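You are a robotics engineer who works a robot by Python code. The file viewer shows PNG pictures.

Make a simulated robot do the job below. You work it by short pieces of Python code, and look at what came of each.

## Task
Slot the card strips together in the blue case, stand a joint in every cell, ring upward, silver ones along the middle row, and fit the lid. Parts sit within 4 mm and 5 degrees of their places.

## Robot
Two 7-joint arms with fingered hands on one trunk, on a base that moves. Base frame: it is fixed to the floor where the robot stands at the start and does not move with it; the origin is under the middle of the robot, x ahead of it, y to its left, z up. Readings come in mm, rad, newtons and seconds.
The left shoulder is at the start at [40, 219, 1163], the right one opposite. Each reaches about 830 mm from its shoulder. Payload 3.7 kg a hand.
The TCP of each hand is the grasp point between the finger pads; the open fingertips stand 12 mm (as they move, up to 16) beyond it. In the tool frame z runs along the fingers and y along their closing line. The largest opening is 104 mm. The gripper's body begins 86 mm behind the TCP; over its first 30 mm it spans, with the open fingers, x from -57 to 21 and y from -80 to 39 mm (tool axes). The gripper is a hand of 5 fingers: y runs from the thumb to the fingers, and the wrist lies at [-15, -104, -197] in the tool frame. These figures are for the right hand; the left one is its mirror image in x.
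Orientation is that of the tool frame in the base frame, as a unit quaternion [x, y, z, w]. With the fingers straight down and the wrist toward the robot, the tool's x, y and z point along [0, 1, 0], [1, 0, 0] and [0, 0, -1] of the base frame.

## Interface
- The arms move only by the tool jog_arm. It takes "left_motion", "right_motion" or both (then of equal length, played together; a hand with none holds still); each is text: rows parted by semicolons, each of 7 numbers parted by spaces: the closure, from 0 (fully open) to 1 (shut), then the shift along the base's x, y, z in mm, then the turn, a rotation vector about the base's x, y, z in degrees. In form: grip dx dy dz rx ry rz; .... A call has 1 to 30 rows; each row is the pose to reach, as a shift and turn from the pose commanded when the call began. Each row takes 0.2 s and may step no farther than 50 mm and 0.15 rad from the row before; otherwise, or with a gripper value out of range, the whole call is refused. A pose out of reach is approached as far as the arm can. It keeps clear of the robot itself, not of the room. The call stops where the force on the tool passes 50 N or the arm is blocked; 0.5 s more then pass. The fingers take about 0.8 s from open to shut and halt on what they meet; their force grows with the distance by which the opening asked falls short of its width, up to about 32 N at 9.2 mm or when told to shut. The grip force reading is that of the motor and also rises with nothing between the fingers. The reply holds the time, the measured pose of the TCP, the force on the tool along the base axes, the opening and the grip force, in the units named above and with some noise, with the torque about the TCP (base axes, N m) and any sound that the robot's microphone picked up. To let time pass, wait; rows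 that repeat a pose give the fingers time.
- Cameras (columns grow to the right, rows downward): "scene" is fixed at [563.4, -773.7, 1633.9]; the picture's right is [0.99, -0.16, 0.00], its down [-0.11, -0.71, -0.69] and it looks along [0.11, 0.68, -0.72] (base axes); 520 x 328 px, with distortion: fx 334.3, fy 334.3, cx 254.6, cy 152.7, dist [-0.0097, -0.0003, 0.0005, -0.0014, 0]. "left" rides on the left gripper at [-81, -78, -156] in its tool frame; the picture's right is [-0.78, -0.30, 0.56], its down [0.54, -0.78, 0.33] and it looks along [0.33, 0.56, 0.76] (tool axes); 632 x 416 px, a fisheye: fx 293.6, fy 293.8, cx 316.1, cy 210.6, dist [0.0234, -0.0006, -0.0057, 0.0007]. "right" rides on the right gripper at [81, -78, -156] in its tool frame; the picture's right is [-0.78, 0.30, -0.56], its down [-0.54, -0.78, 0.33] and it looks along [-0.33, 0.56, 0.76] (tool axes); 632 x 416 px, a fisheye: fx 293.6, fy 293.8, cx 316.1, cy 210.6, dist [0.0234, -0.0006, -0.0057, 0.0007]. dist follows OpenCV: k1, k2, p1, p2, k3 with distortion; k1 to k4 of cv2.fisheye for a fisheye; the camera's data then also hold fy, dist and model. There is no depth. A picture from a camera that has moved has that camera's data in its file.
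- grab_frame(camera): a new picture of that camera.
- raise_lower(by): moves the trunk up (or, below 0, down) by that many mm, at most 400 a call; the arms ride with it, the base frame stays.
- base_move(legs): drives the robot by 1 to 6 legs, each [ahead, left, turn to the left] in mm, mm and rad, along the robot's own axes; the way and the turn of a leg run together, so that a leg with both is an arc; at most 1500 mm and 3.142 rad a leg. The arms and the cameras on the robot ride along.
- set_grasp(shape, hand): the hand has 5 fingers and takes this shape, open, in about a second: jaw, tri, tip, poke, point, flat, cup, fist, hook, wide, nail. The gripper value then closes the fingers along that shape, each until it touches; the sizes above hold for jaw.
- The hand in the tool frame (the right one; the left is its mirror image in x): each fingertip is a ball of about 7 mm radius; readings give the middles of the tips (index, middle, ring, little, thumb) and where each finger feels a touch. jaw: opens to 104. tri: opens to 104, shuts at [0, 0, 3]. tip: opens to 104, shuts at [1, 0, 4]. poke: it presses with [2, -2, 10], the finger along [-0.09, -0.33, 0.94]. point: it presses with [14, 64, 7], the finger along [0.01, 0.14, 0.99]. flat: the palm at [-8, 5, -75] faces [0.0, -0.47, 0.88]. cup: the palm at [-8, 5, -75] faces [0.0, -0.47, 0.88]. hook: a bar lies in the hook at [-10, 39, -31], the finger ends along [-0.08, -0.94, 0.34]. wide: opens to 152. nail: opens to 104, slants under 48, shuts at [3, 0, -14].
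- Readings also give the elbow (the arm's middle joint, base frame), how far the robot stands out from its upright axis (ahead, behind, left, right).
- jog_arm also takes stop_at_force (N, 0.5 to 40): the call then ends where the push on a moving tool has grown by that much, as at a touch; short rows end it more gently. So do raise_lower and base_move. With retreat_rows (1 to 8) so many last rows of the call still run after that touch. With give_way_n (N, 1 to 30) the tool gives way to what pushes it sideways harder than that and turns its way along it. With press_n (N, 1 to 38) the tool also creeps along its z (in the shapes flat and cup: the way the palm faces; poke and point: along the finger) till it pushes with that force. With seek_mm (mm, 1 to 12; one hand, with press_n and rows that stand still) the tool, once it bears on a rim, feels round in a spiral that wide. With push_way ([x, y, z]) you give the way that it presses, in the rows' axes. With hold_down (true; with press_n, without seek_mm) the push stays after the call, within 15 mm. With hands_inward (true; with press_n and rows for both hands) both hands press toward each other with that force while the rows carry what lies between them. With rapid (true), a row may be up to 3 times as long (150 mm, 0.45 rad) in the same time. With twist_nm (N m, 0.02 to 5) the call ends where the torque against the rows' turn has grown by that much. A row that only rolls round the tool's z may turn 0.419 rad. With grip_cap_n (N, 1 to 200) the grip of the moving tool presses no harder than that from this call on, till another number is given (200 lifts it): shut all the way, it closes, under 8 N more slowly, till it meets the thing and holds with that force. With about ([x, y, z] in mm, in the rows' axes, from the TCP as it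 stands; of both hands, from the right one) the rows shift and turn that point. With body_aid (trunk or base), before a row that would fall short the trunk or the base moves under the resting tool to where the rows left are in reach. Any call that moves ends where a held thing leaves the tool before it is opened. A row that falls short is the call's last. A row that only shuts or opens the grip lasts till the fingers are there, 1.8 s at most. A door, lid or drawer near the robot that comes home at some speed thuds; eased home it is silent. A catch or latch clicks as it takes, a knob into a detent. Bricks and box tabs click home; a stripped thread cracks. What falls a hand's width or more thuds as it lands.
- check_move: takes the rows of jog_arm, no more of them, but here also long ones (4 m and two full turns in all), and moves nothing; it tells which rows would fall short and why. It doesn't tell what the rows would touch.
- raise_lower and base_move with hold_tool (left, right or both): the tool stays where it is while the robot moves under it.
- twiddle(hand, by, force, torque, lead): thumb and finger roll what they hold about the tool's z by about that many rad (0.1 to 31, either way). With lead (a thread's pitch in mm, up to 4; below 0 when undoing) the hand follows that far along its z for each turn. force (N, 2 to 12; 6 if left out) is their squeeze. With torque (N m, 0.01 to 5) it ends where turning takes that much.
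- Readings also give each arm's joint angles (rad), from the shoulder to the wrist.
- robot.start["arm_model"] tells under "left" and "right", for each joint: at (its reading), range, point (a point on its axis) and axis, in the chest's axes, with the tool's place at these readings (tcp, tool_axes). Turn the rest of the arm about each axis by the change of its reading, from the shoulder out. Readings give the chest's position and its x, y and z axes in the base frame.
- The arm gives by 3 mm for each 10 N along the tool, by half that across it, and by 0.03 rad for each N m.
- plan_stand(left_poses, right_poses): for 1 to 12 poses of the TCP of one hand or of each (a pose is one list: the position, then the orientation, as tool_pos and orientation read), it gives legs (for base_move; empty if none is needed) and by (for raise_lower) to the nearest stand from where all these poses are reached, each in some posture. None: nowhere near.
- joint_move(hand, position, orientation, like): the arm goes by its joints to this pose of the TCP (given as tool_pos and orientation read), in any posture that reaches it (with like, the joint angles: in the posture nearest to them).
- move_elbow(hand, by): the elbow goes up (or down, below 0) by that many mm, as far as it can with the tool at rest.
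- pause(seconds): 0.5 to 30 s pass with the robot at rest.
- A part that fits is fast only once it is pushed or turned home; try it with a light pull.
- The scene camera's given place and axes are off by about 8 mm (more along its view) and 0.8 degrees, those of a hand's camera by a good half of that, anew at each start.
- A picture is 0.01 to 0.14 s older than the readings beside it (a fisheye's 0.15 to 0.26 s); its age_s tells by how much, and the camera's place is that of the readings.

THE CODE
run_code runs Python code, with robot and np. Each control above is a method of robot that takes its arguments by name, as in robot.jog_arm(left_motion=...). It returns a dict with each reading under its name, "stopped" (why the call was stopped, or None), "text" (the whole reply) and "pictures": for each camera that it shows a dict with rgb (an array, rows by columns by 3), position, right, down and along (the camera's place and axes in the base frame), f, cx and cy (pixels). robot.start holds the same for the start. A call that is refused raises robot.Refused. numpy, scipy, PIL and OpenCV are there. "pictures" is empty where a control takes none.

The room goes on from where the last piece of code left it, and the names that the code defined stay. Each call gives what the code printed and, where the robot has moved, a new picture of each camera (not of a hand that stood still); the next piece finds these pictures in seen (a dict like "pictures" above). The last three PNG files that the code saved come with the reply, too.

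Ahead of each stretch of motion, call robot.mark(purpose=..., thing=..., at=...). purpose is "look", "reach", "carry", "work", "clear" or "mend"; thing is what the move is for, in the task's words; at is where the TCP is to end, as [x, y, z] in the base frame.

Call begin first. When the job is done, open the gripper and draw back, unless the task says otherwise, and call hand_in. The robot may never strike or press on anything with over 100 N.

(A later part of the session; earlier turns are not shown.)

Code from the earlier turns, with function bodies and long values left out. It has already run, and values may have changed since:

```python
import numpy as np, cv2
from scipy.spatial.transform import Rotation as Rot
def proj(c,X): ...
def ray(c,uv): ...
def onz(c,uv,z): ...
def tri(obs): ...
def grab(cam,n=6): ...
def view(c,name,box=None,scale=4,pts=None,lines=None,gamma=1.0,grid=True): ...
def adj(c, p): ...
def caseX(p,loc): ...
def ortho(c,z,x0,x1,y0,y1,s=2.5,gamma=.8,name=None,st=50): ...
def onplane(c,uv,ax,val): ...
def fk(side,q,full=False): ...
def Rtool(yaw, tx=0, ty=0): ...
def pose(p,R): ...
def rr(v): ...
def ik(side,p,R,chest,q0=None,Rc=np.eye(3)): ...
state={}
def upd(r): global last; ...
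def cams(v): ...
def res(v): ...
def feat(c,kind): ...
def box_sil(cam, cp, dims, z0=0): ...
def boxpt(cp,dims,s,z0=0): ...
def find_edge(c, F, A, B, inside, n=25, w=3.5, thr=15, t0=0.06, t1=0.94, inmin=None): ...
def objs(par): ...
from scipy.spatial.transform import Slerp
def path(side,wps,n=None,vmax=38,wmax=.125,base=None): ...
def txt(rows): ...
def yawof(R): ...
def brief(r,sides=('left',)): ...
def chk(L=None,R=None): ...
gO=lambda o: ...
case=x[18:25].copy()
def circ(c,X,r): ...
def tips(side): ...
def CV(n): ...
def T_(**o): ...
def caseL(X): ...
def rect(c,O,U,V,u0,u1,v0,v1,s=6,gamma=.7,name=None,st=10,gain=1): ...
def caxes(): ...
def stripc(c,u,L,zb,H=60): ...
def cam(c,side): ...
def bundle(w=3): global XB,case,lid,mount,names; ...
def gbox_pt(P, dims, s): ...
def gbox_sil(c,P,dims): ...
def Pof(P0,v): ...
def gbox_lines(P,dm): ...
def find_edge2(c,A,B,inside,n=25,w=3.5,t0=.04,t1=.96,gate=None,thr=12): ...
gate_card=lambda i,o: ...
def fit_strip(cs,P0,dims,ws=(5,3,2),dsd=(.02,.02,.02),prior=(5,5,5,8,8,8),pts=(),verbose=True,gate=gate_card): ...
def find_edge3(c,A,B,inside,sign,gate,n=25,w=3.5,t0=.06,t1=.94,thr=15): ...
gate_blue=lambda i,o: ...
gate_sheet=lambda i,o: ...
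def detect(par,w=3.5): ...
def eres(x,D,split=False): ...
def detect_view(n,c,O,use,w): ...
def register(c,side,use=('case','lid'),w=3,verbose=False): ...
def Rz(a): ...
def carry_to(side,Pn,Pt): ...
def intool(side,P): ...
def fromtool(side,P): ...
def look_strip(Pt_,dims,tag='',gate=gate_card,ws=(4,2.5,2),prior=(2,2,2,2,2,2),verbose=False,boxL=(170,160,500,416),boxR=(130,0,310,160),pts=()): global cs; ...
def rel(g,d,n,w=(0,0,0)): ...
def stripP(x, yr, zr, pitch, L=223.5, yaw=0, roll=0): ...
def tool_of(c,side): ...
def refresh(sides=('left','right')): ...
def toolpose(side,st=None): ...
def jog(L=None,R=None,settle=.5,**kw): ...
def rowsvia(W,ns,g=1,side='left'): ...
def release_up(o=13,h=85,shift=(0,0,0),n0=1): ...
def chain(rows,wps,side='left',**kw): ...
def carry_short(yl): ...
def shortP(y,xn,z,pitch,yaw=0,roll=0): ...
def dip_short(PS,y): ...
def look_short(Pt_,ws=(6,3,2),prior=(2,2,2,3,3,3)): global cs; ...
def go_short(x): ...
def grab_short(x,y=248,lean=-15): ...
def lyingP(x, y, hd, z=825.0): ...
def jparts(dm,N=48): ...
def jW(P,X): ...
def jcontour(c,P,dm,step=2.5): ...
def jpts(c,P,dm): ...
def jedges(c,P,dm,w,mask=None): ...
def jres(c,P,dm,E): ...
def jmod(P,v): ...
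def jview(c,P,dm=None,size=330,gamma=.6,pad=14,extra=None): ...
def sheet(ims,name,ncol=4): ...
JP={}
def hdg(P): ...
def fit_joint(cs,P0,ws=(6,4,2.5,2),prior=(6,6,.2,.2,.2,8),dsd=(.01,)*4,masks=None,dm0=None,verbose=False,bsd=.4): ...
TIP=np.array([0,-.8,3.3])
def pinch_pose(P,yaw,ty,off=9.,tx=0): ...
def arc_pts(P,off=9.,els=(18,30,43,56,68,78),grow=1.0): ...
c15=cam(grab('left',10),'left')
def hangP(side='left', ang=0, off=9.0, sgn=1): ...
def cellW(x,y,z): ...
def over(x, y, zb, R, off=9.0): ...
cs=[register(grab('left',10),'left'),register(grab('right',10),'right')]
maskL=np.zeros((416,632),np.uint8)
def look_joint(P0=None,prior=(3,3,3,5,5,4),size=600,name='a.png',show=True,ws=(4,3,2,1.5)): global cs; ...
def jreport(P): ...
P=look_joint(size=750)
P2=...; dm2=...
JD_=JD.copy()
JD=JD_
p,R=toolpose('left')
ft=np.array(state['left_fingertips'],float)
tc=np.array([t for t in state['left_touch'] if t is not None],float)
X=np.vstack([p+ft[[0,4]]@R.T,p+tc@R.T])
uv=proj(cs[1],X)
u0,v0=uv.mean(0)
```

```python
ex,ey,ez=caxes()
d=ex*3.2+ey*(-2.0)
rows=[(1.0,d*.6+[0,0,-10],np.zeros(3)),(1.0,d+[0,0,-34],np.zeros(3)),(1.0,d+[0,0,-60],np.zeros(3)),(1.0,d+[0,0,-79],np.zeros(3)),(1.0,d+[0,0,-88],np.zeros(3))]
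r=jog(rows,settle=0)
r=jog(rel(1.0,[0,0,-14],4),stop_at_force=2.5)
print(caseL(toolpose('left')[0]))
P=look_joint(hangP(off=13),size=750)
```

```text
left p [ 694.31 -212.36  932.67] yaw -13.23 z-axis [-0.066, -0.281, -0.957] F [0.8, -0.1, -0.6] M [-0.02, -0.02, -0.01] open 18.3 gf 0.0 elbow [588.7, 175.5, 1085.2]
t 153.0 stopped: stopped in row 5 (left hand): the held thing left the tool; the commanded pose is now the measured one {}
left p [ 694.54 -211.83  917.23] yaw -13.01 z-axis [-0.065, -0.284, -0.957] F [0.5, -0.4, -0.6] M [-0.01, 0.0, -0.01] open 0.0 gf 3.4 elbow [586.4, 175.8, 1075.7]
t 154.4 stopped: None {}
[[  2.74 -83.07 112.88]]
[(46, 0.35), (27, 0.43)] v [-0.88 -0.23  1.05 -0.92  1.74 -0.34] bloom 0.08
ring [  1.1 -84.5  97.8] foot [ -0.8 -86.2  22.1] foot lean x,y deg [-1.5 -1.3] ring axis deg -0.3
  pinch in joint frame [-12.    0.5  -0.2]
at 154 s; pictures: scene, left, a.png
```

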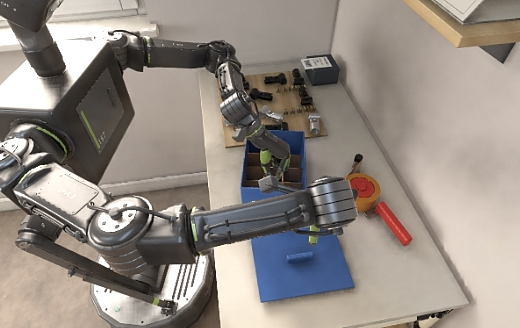

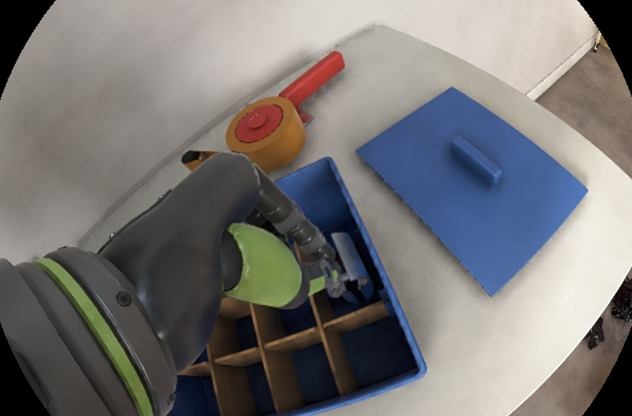

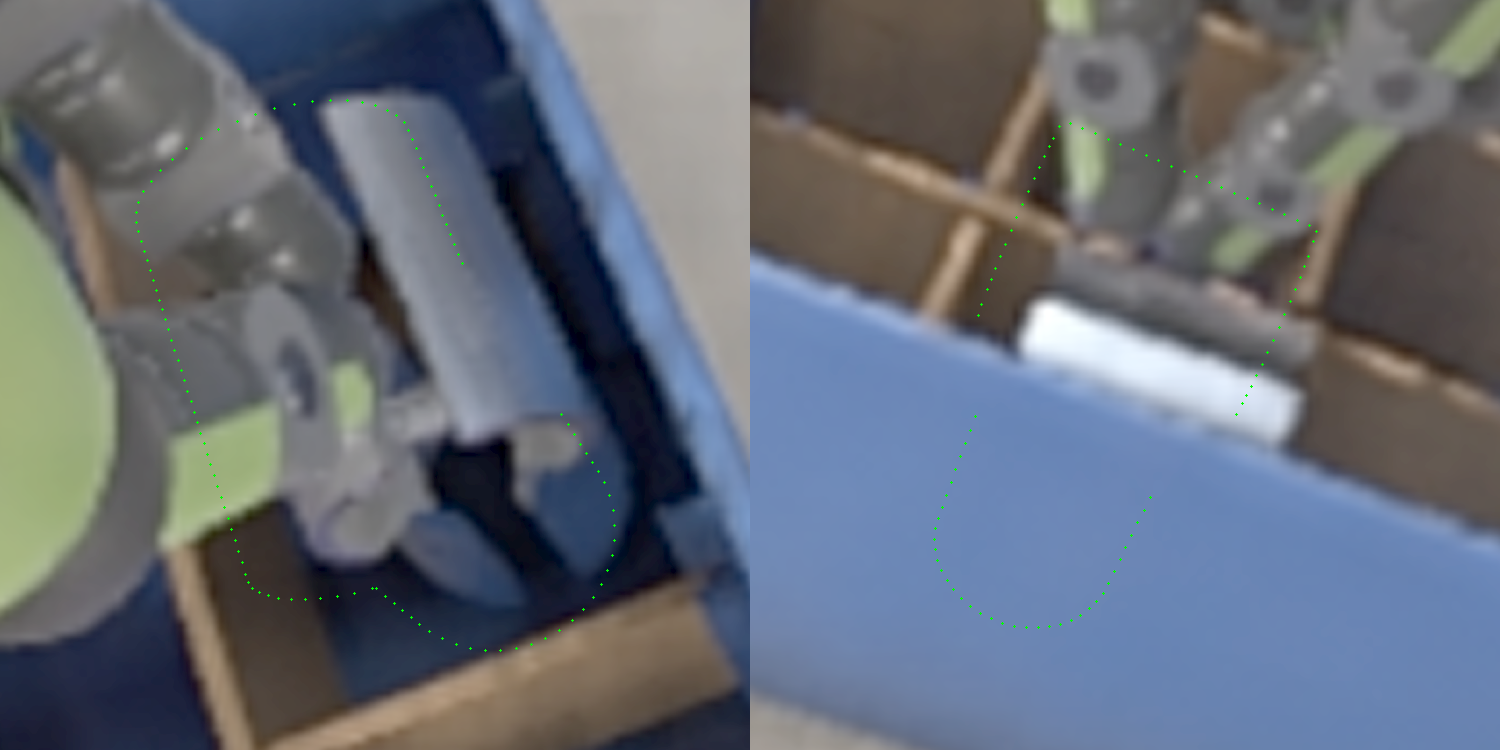

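```python
JD=np.array([77.5,16.1,20.4,16.0])
GAP=6.0
def jparts(dm,N=48):
    t=np.arange(N)*2*np.pi/N; c_,s_=np.cos(t),np.sin(t); o=np.ones(N)
    g0=np.arcsin(GAP/dm[1]); tt=np.linspace(-np.pi+g0,np.pi-g0,N); cr,sr=np.cos(tt),np.sin(tt)
    ring=np.vstack([np.stack([dm[1]*cr,sg*dm[2]*o,dm[1]*sr],1) for sg in(-1,1)])
    tube=np.vstack([np.stack([x*o,np.clip(dm[3]*c_,-dm[3]+.7,dm[3]-.7),dm[3]*s_],1) for x in(dm[0],dm[0]-34)])
    body=np.vstack([np.stack([x*o,(dm[3]+.5)*c_,(dm[3]+.5)*s_],1) for x in(dm[0]-30,5)])
    flare=np.array([[x,y*sg,z] for x,y in((0,dm[2]),(14,dm[2]),(24,dm[3]+1)) for sg in(-1,1) for z in(-9,9)])
    return ring,tube,body,flare
def jlines(P,dm=None):
    dm=JD if dm is None else dm; L=[]
    g0=np.arcsin(GAP/dm[1])
    for sg in(-1,1):
        tt=sg*np.linspace(np.pi-g0,.9,12)
        arcs=[np.stack([dm[1]*np.cos(tt),e*dm[2]*np.ones(12),dm[1]*np.sin(tt)],1) for e in(-1,1)]
        L.append(jW(P,np.vstack([arcs[0][::-1],arcs[1]])))
        tt=sg*np.linspace(.3,np.pi-.3,12); L.append(jW(P,np.stack([dm[0]*np.ones(12),dm[3]*np.cos(tt),dm[3]*np.sin(tt)],1)))
    return L
def standP(x,y,yaw=0,lean=(0,0)):
    R=Rz(case[3])@Rot.from_rotvec(np.radians([lean[1],-lean[0],0])).as_matrix()@Rz(yaw)@np.array([[0,0,-1],[1,0,0],[0,-1,0.]]).T
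    return (cellW(x,y,4)-R[:,0]*JD[0],R)
Ps=standP(0,-83.2)
print(np.linalg.det(Ps[1]))
view(cs[0],'a.png',(300,210,400,320),12,gamma=.55,lines=jlines(Ps))
view(cs[1],'b.png',(150,70,230,150),12,gamma=.6,lines=jlines(Ps))
```

```text
1.0
at 154 s; pictures: a.png, b.png
```

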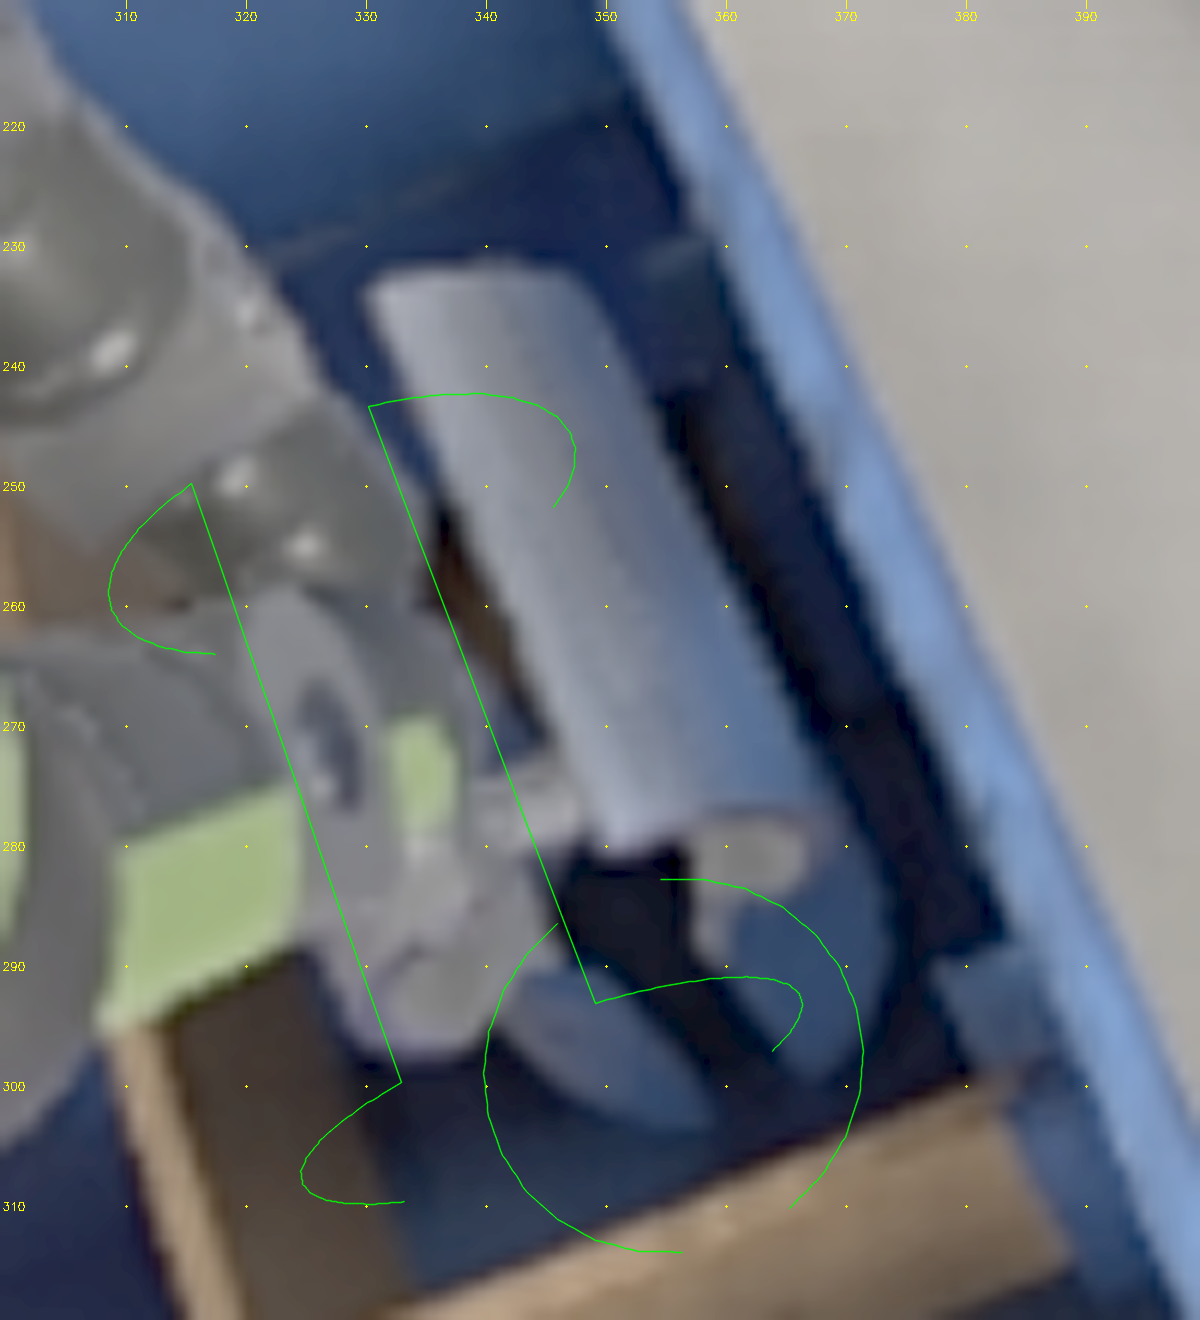

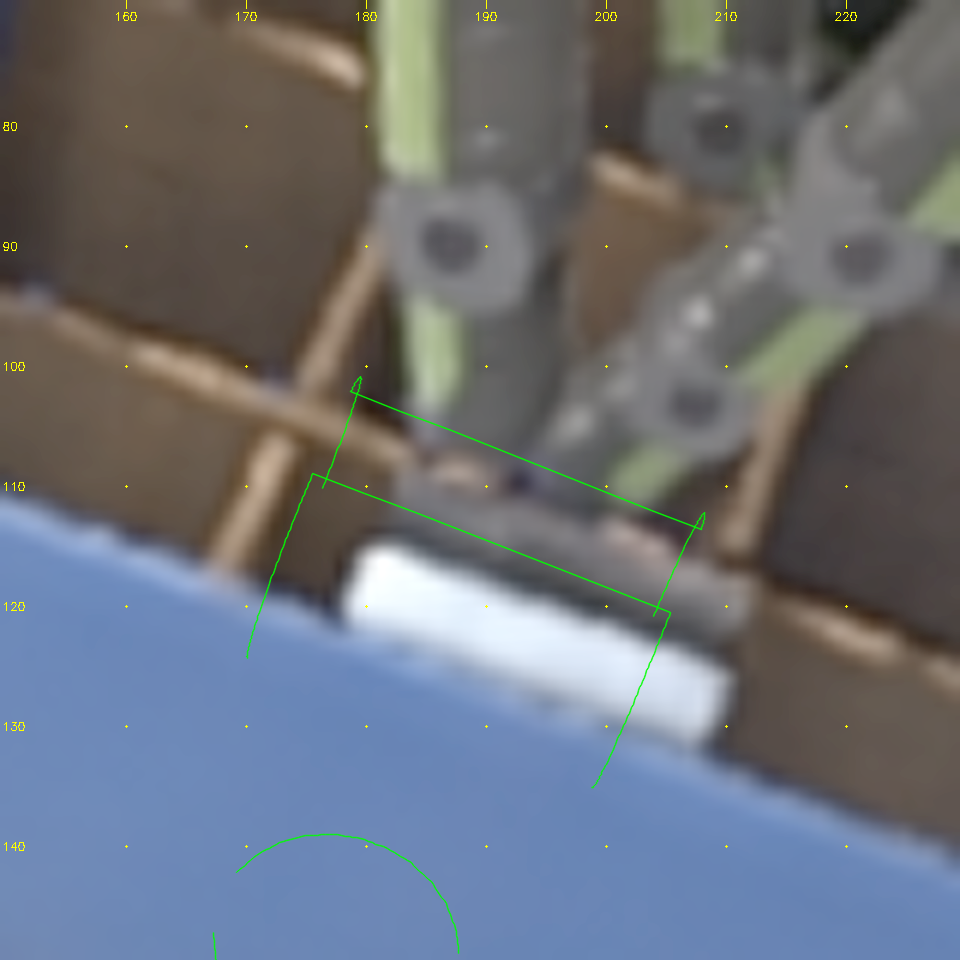

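```python
for a,b in (((330,233.5),(210.5,126)),((350.3,280.5),(180.3,114.5))):
    X,e=tri([(cs[0],a),(cs[1],b)]); print(caseL(X),e)
P,dm=fit_joint(cs,standP(8,-86.5),ws=(4,3,2),prior=(4,4,2,3,3,4),masks=[None,None],verbose=True); jreport(P)
view(cs[0],'a.png',(300,210,400,320),12,gamma=.55,lines=jlines(P))
view(cs[1],'b.png',(150,70,230,150),12,gamma=.6,lines=jlines(P))
```

```text
[[ 29.46 -91.6   93.39]] [array([0.3, 0.2]), array([ 0.2, -0.1])]
[[-11.94 -93.03  94.61]] [array([0.3, 0.2]), array([ 0.2, -0. ])]
[(73, 0.2), (31, 0.28)] v [-0.08 -2.2  -1.3  -0.22 -0.22  0.28] bloom -0.11
ring [  8.4 -88.7  80.2] foot [  8.8 -88.9   2.7] foot lean x,y deg [ 0.3 -0.2] ring axis deg 0.3
  pinch in joint frame [-29.6  -6.3  -4.6]
at 154 s; pictures: a.png, b.png
```

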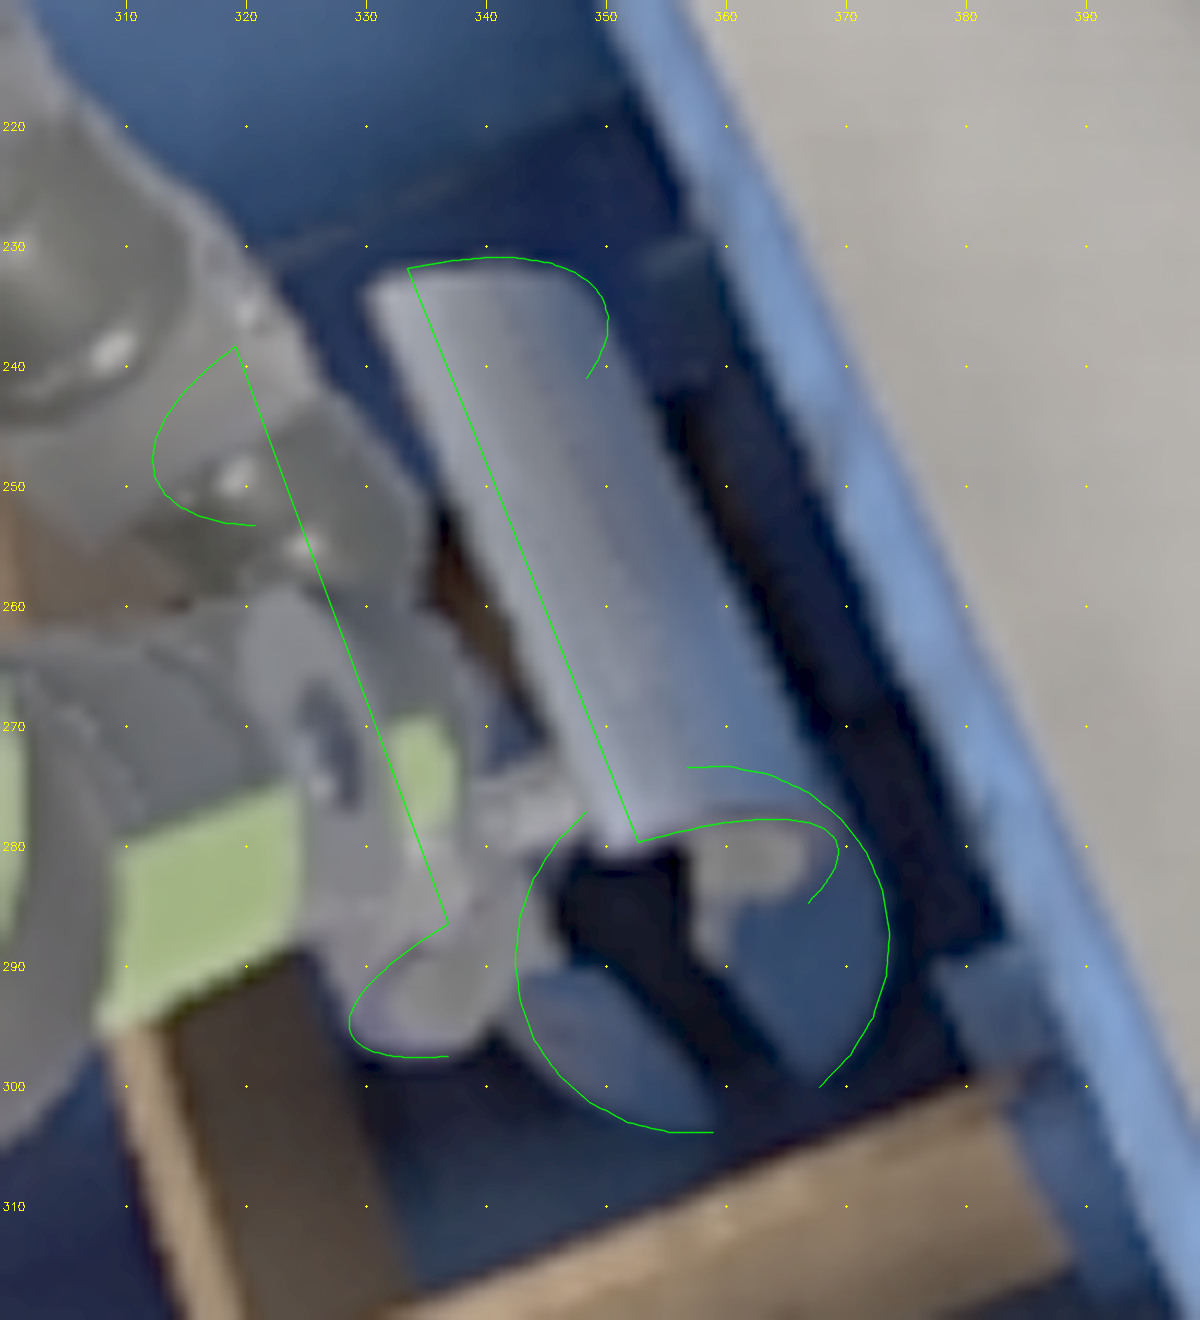

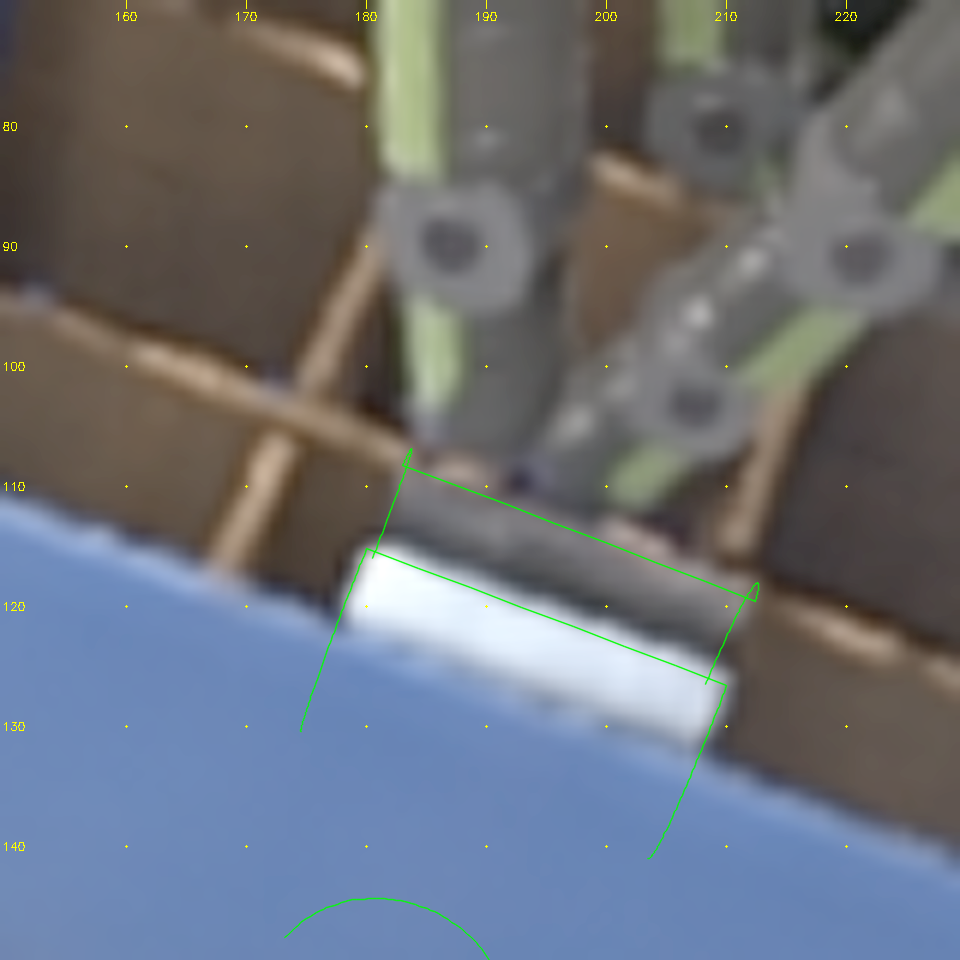

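```python
JD=np.array([76.,16.0,20.4,16.0]); GAP=4.2; ZF=3.0
def standP(x,y,yaw=0,lean=(0,0)):
    R=Rz(case[3])@Rot.from_rotvec(np.radians([lean[1],-lean[0],0])).as_matrix()@Rz(yaw)@np.array([[0,0,-1],[1,0,0],[0,-1,0.]]).T
    return (cellW(x,y,ZF)-R[:,0]*JD[0],R)
P,dm=fit_joint(cs,standP(8.6,-88.7),ws=(2,1.5),prior=(4,4,2,3,3,4),verbose=True); jreport(P)
robot.mark(purpose='mend',thing='silver joint',at=[float(a) for a in cellW(0,-83.2,85)])
p,R=toolpose('left')
tp=cellW(8.6,-88.3,83)-R@np.array([0,-1.1,3.6])
d=tp-p; print(d)
rows=[(gO(28),d*[.5,.5,0],np.zeros(3)),(gO(55),d*[1,1,0],np.zeros(3)),(gO(55),d*[1,1,.15],np.zeros(3)),(gO(55),d*[1,1,.7],np.zeros(3)),(gO(55),d,np.zeros(3)),(1.0,d,np.zeros(3))]
r=jog(rows,grip_cap_n=6); print(state['left_fingertips'])
P=look_joint(standP(8.6,-88.5),size=750,prior=(3,3,2,3,3,4),ws=(3,2,1.5))
```

```text
[(77, 0.22), (35, 0.25)] v [ 0.04  0.11  0.26 -0.26 -0.15  0.27] bloom -0.03
ring [  8.6 -88.6  79.3] foot [  8.9 -88.9   3.3] foot lean x,y deg [ 0.2 -0.2] ring axis deg 0.3
  pinch in joint frame [-30.5  -6.5  -4.5]
[  5.84  -5.64 -26.43]
left p [ 698.21 -217.99  891.68] yaw -13.15 z-axis [-0.068, -0.285, -0.956] F [0.7, -0.4, -0.5] M [0.04, 0.03, 0.0] open 35.9 gf 6.2 elbow [582.8, 168.4, 1062.8]
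t 157.2 stopped: None {'left_touch': [[0.3, 18.8, 4.1], None, None, None, [0.2, -20.2, 3.5]]}
[[-0.5, 24.2, 3.5], [7.7, -3.9, -51.8], [24.5, -7.5, -58.6], [36.0, -8.4, -64.4], [0.0, -27.5, 2.7]]
[(43, 0.12), (30, 0.18)] v [-0.84  0.56  0.32 -0.52 -0.34  0.45] bloom 0.02
ring [  7.7 -88.1  79.3] foot [  8.3 -88.7   3.3] foot lean x,y deg [ 0.5 -0.4] ring axis deg 0.4
  pinch in joint frame [-4.9 -0.7  1.1]
at 157 s; pictures: scene, left, a.png
```

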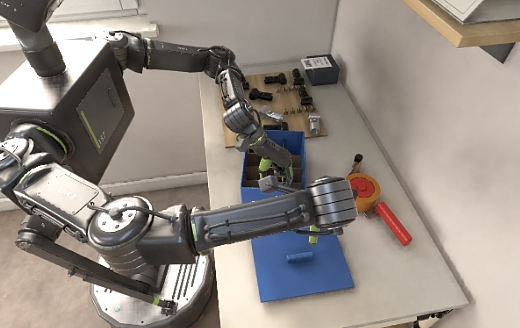

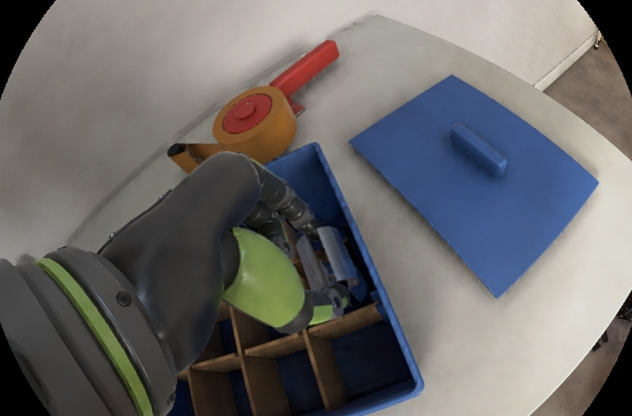

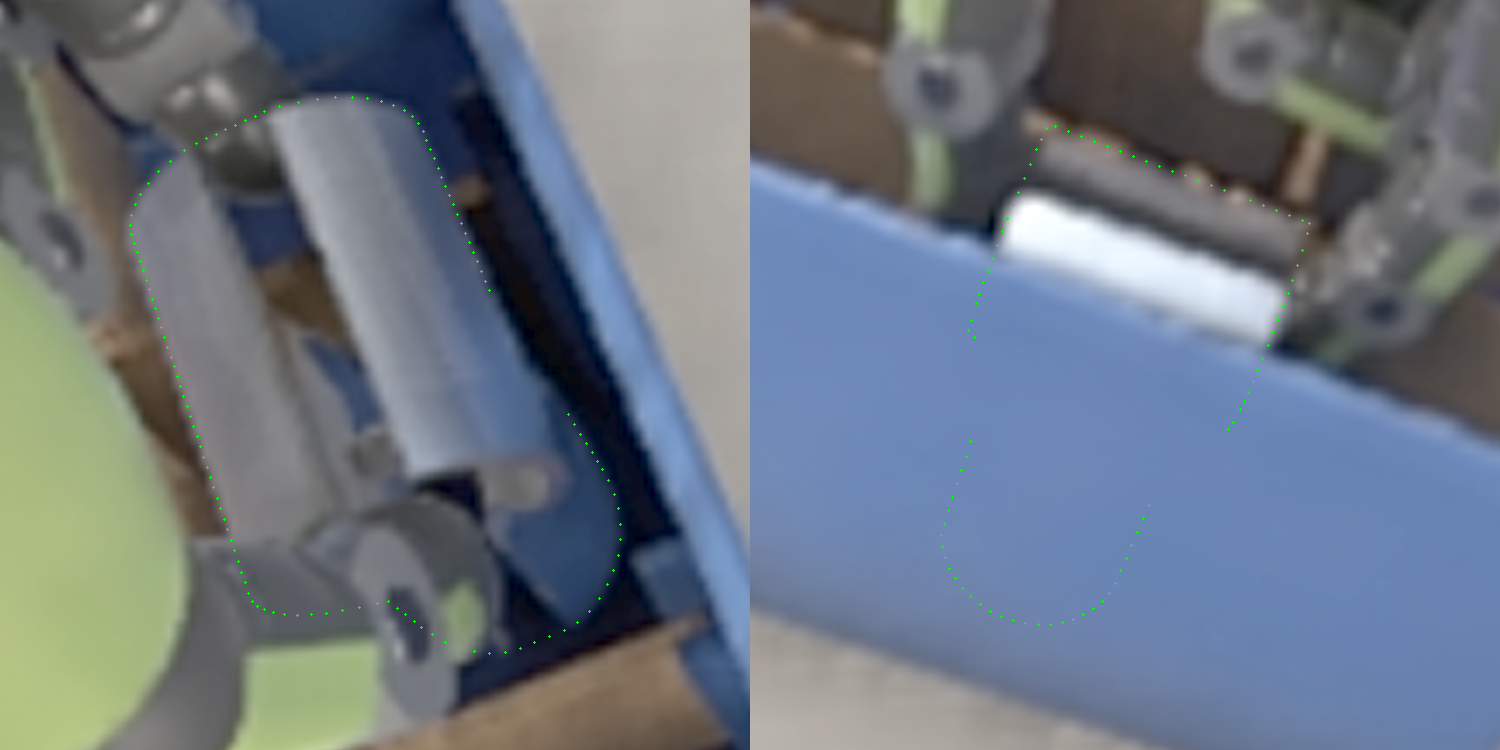

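```python
d=ex*(-8.0)+ey*5.2
Z=np.zeros(3)
r=jog([(1.0,np.array([0,0,4.]),Z),(1.0,d*.5+[0,0,4.5],Z),(1.0,d+[0,0,4],Z),(1.0,d+[0,0,1.5],Z),(1.0,d+[0,0,-.5],Z)])
P=look_joint(standP(0,-83.2),size=750,prior=(3,3,2,3,3,4),ws=(3,2,1.5))
```

```text
left p [ 693.42 -210.27  891.44] yaw -13.02 z-axis [-0.067, -0.282, -0.957] F [-0.5, 0.3, -0.7] M [0.01, -0.01, -0.04] open 36.0 gf 6.2 elbow [580.4, 177.8, 1067.0]
t 158.5 stopped: None {'left_touch': [[-1.0, 20.0, 3.6], None, None, None, [0.0, -20.6, 2.6]]}
[(47, 0.17), (33, 0.14)] v [ 0.27  0.82  2.   -0.82 -2.06  0.08] bloom 0.09
ring [  0.1 -82.3  81. ] foot [  3.  -82.8   5.1] foot lean x,y deg [ 2.2 -0.3] ring axis deg 0.1
  pinch in joint frame [-2.9  0.5  0.4]
at 158 s; pictures: scene, left, a.png
```

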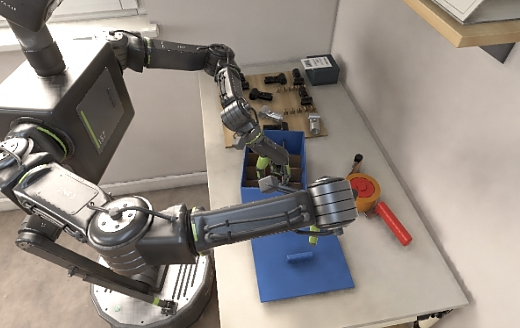

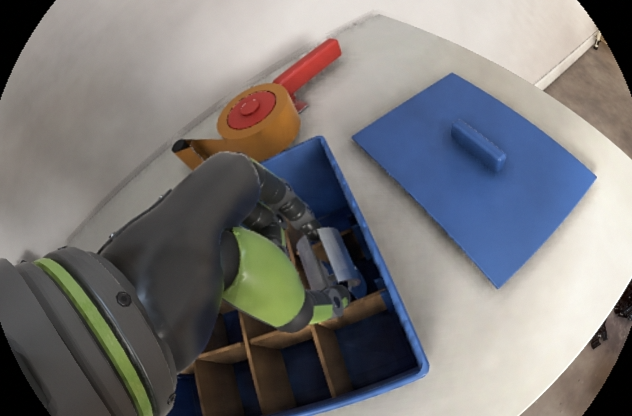

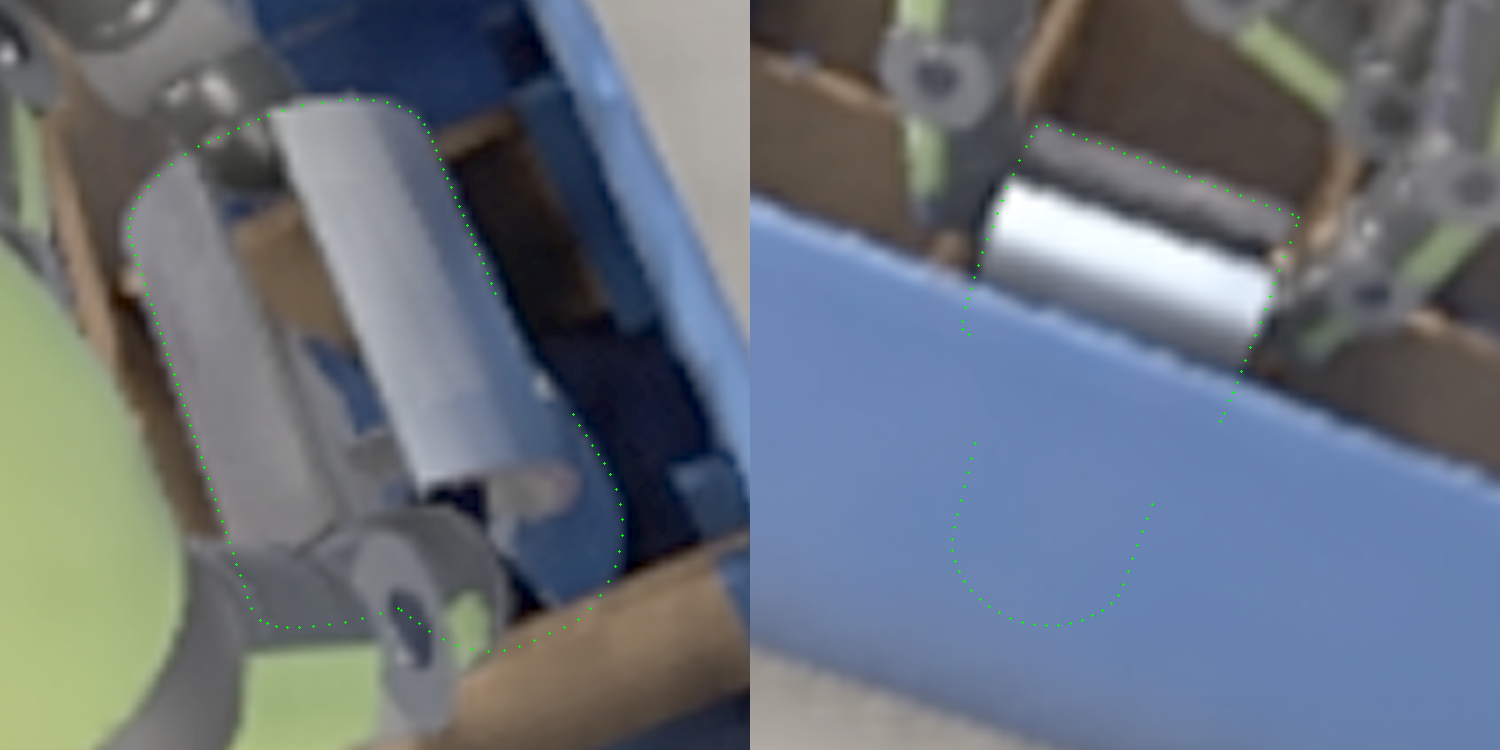

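```python
p,R=toolpose('left')
cH=[cs[0],cs[1]]; TH=(p,R)
a=rect(cs[1],p+R[:,0]*(-8),R[:,1],-R[:,2],-90,90,-20,130,s=6,gamma=.6,name='a.png')
b=rect(cs[0],p+R[:,0]*(-8),R[:,1],-R[:,2],-90,90,-20,130,s=6,gamma=.6,name='b.png')
view(cs[1],'c.png',(150,0,290,140),8,gamma=.6)
```

```text
at 158 s; pictures: a.png, b.png, c.png
```

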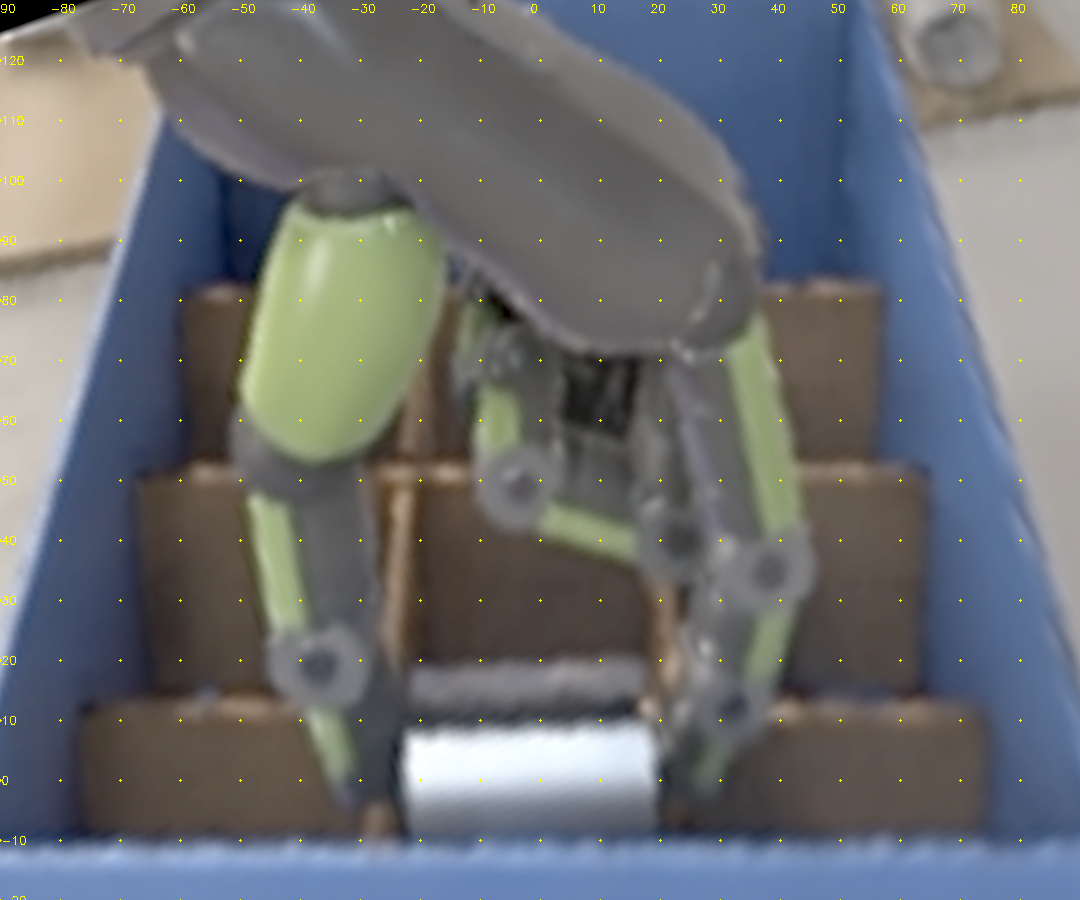

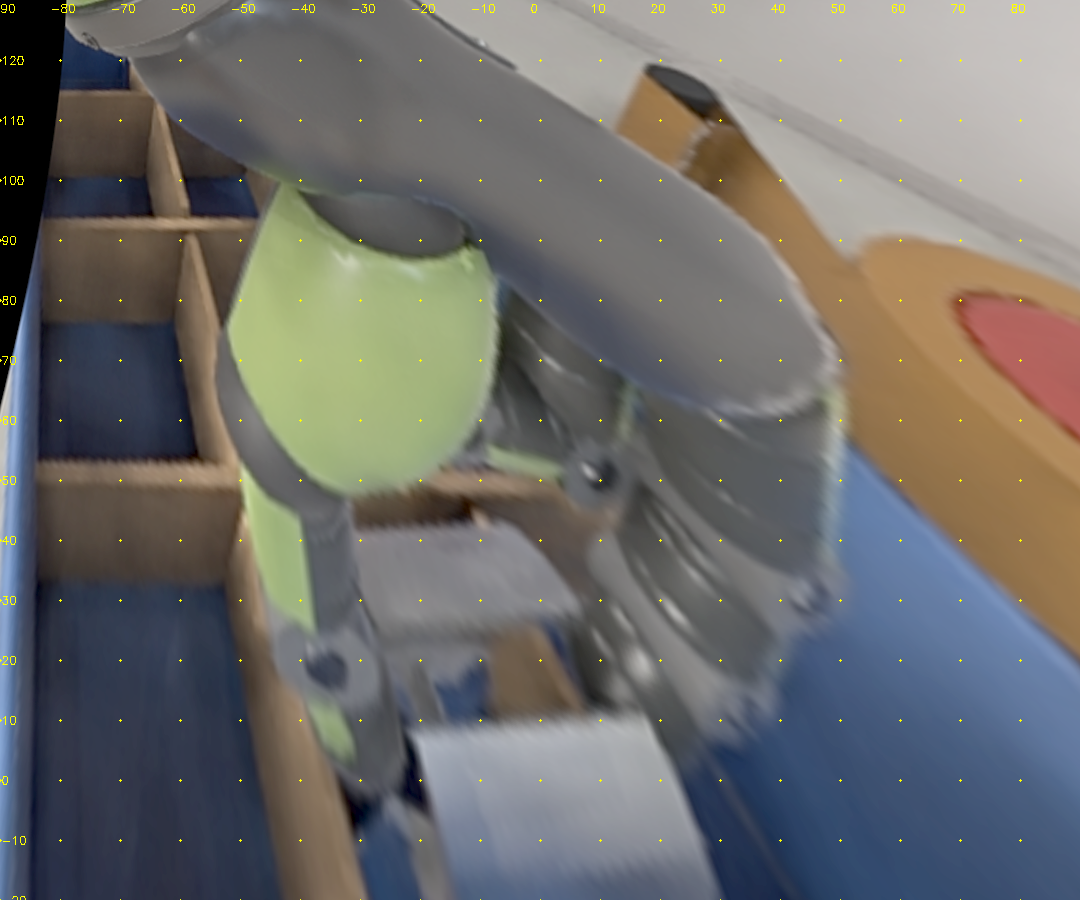

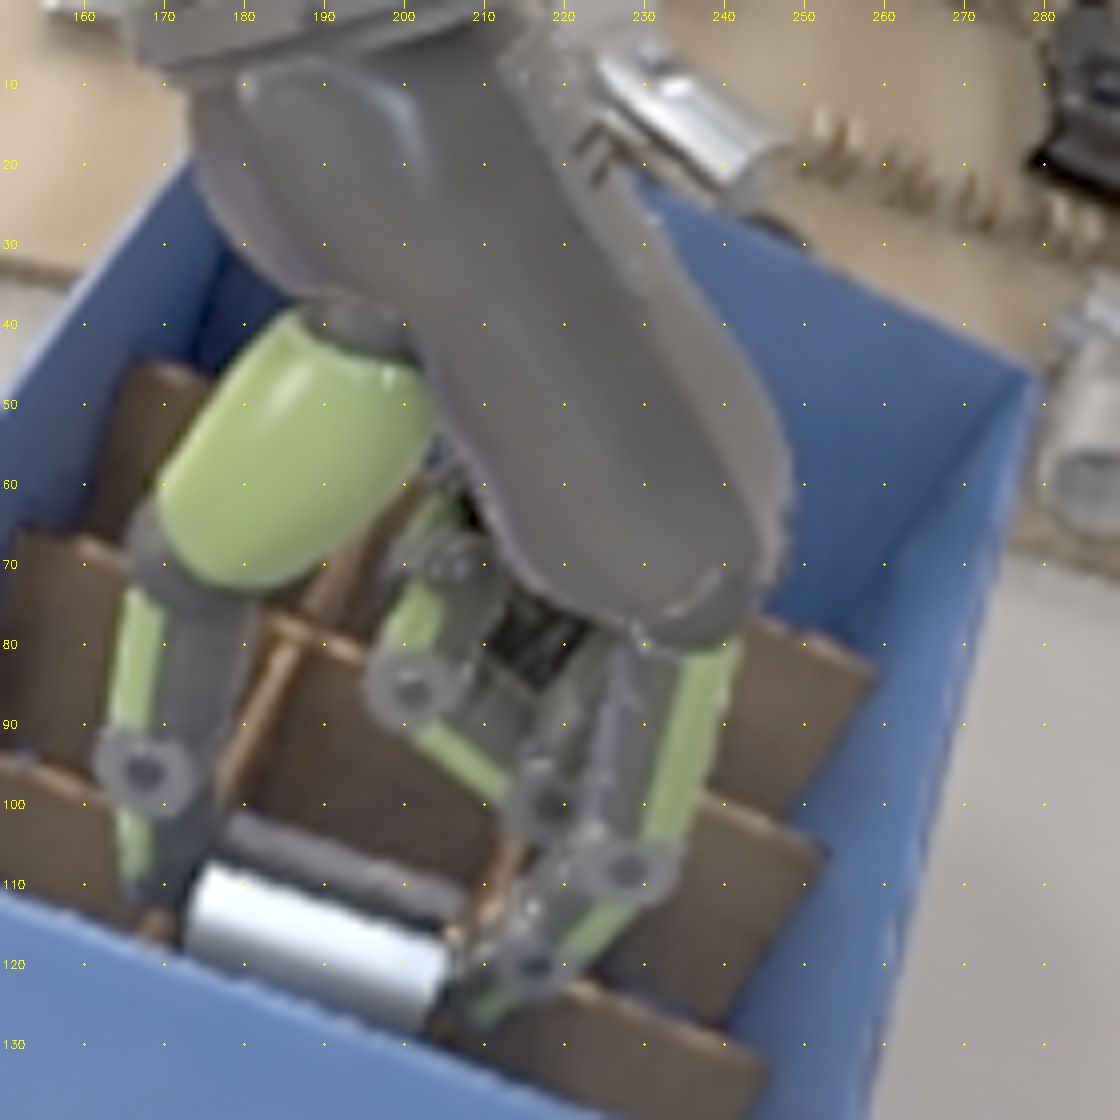

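```python
TIP=np.array([0,-1.0,3.4]); ZA=826.
def pick_yaw(P,pref):
    y=hdg(P)+90
    return min([y+180*k for k in(-2,-1,0,1)],key=lambda v:abs(v-pref))
def leave(o=45,h=48):
    Z=np.zeros(3)
    return [(gO(o),Z,Z),(gO(o),np.array([0,0,7.]),Z),(gO(o),np.array([0,0,h*.5]),Z),(gO(o),np.array([0,0,float(h)]),Z)]
def ok(r): 
    if r['stopped']: raise RuntimeError(r['stopped'])
def hover(j,yaw,o=54,ty=0,hz=42,via=None):
    p,R=toolpose('left'); W=pinch_pose(JP[j],yaw,ty,off=1.); h=W[0]+[0,0,hz]
    robot.mark(purpose='reach',thing=('silver' if j in(1,2,7,12) else 'black')+' joint',at=[float(a) for a in W[0]])
    yb=45.; t=np.clip((yb-p[1])/(h[1]-p[1]),.05,.9); m=p+(h-p)*t; m[2]=max(p[2],948)
    sl=Slerp([0,1],Rot.from_matrix([R,W[1]]))
    n=h+(m-h)*.15; n[2]=h[2]+min(26,(m[2]-h[2])*.5)
    wp=[(m,sl(min(.9,t*1.1)).as_matrix(),gO(o)),(n,sl(.97).as_matrix(),gO(o)),(h,W[1],gO(o))]
    return path('left',wp,vmax=44,wmax=.135)
def look_lying(js,extra=(),size=500,prior=(6,6,.2,.2,.2,8)):
    global cl
    cl=cam(grab('left',10),'left'); ims=[]
    for j in js:
        P,dm=fit_joint([cl],(np.array([*JP[j][0][:2],ZA]),Rz(hdg(JP[j]))),masks=[maskH],prior=prior,verbose=True)
        print(j,P[0].round(1),round(hdg(P),1)); JN[j]=P; ims.append(jview(cl,P,size=size))
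    sheet(ims,'a.png',min(3,len(ims)))
JN={}
maskH=np.zeros((416,632),np.uint8)
cv2.fillPoly(maskH,[np.array([(0,255),(100,245),(160,190),(215,148),(250,150),(290,175),(322,215),(320,232),(303,230),(295,260),(308,292),(345,292),(357,305),(352,324),(325,335),(285,338),(220,310),(190,370),(170,416),(0,416)],np.int32)],1)
robot.mark(purpose='clear',thing='silver joint',at=[float(a) for a in toolpose('left')[0]+[0,0,48]])
r=jog(leave(),settle=0); ok(r)
rows=hover(7,50.2); chk(rows,None)
```

```text
left p [ 693.95 -209.85  940.59] yaw -13.12 z-axis [-0.067, -0.283, -0.957] F [-0.1, 1.1, -0.5] M [-0.01, -0.01, 0.0] open 43.7 gf 0.0 elbow [587.9, 174.9, 1087.4]
t 160.4 stopped: None {}
every row is in reach
left fingertips at the last pose, as now bent (base frame): [[752.0, 207.0, 865.0], [725.0, 187.0, 916.0], [710.0, 196.0, 925.0], [701.0, 202.0, 931.0], [714.0, 162.0, 866.0]]
at 160 s; pictures: scene, left
```

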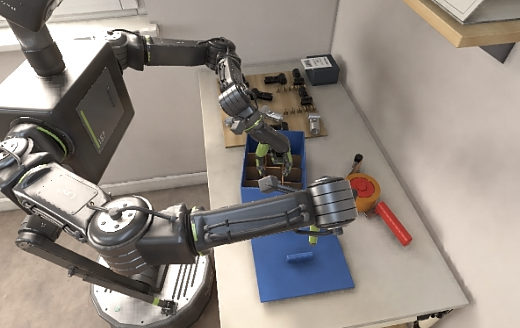

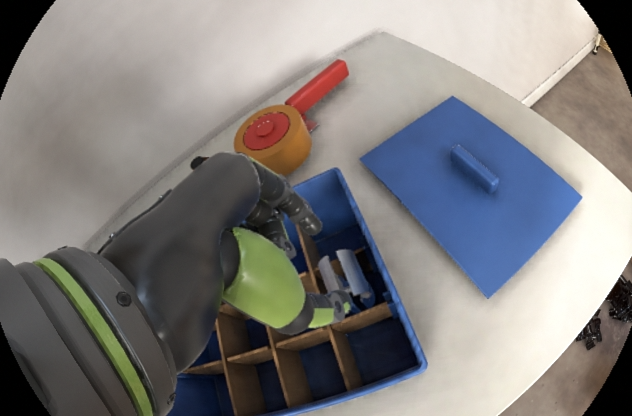

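```python
def look_stand(x,y,yaw=0,size=500,name='b.png',use=(0,1)):
    global cs
    cs=[register(grab('left',10),'left'),register(grab('right',10),'right')]
    P,dm=fit_joint([cs[i] for i in use],standP(x,y,yaw),ws=(4,3,2,1.5),prior=(4,4,.7,1,1,6),masks=[(maskL,None)[i] for i in use],verbose=True)
    a=P[1][:,0]; b=P[1][:,1]
    print('stands: ring',caseL(P[0]).ravel().round(1),'lean',np.degrees([a@ex,a@ey]).round(1),'ring axis',np.degrees(np.arctan2(b@ey,b@ex)).round(1))
    sheet([jview(c,P,size=size) for c in cs],name,2); return P
placed={}
placed[(0,-83)]=look_stand(0,-83.2)
r=jog(rows); ok(r)
look_lying([7,8,6])
```

```text
[(63, 0.34), (32, 0.36)] v [ 1.78  0.32  0.09 -0.3  -0.61  0.33] bloom 0.12
stands: ring [  1.7 -82.5  79.1] lean [ 0.7 -0.2] ring axis 0.3
left p [733.45 184.7  873.73] yaw 50.28 z-axis [-0.002, -0.003, -1.0] F [-0.5, -0.1, 0.4] M [0.02, 0.01, 0.01] open 53.5 gf 0.0 elbow [490.0, 356.6, 1106.7]
t 163.6 stopped: None {}
[(94, 0.28)] v [-2.15 -2.61 -0.01  0.   -0.02 -0.61] bloom 0.06
7 [732.4 181.9 826. ] -40.4
[(109, 0.18)] v [-0.97 -2.67 -0.01  0.    0.01  0.03] bloom -0.11
8 [788.7  74.3 826. ] 171.5
[(18, 0.12)] v [-1.92 -2.08 -0.    0.    0.   -3.98] bloom 0.0
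6 [711.7 295.9 826. ] -24.9
at 164 s; pictures: scene, left, b.png, a.png
```

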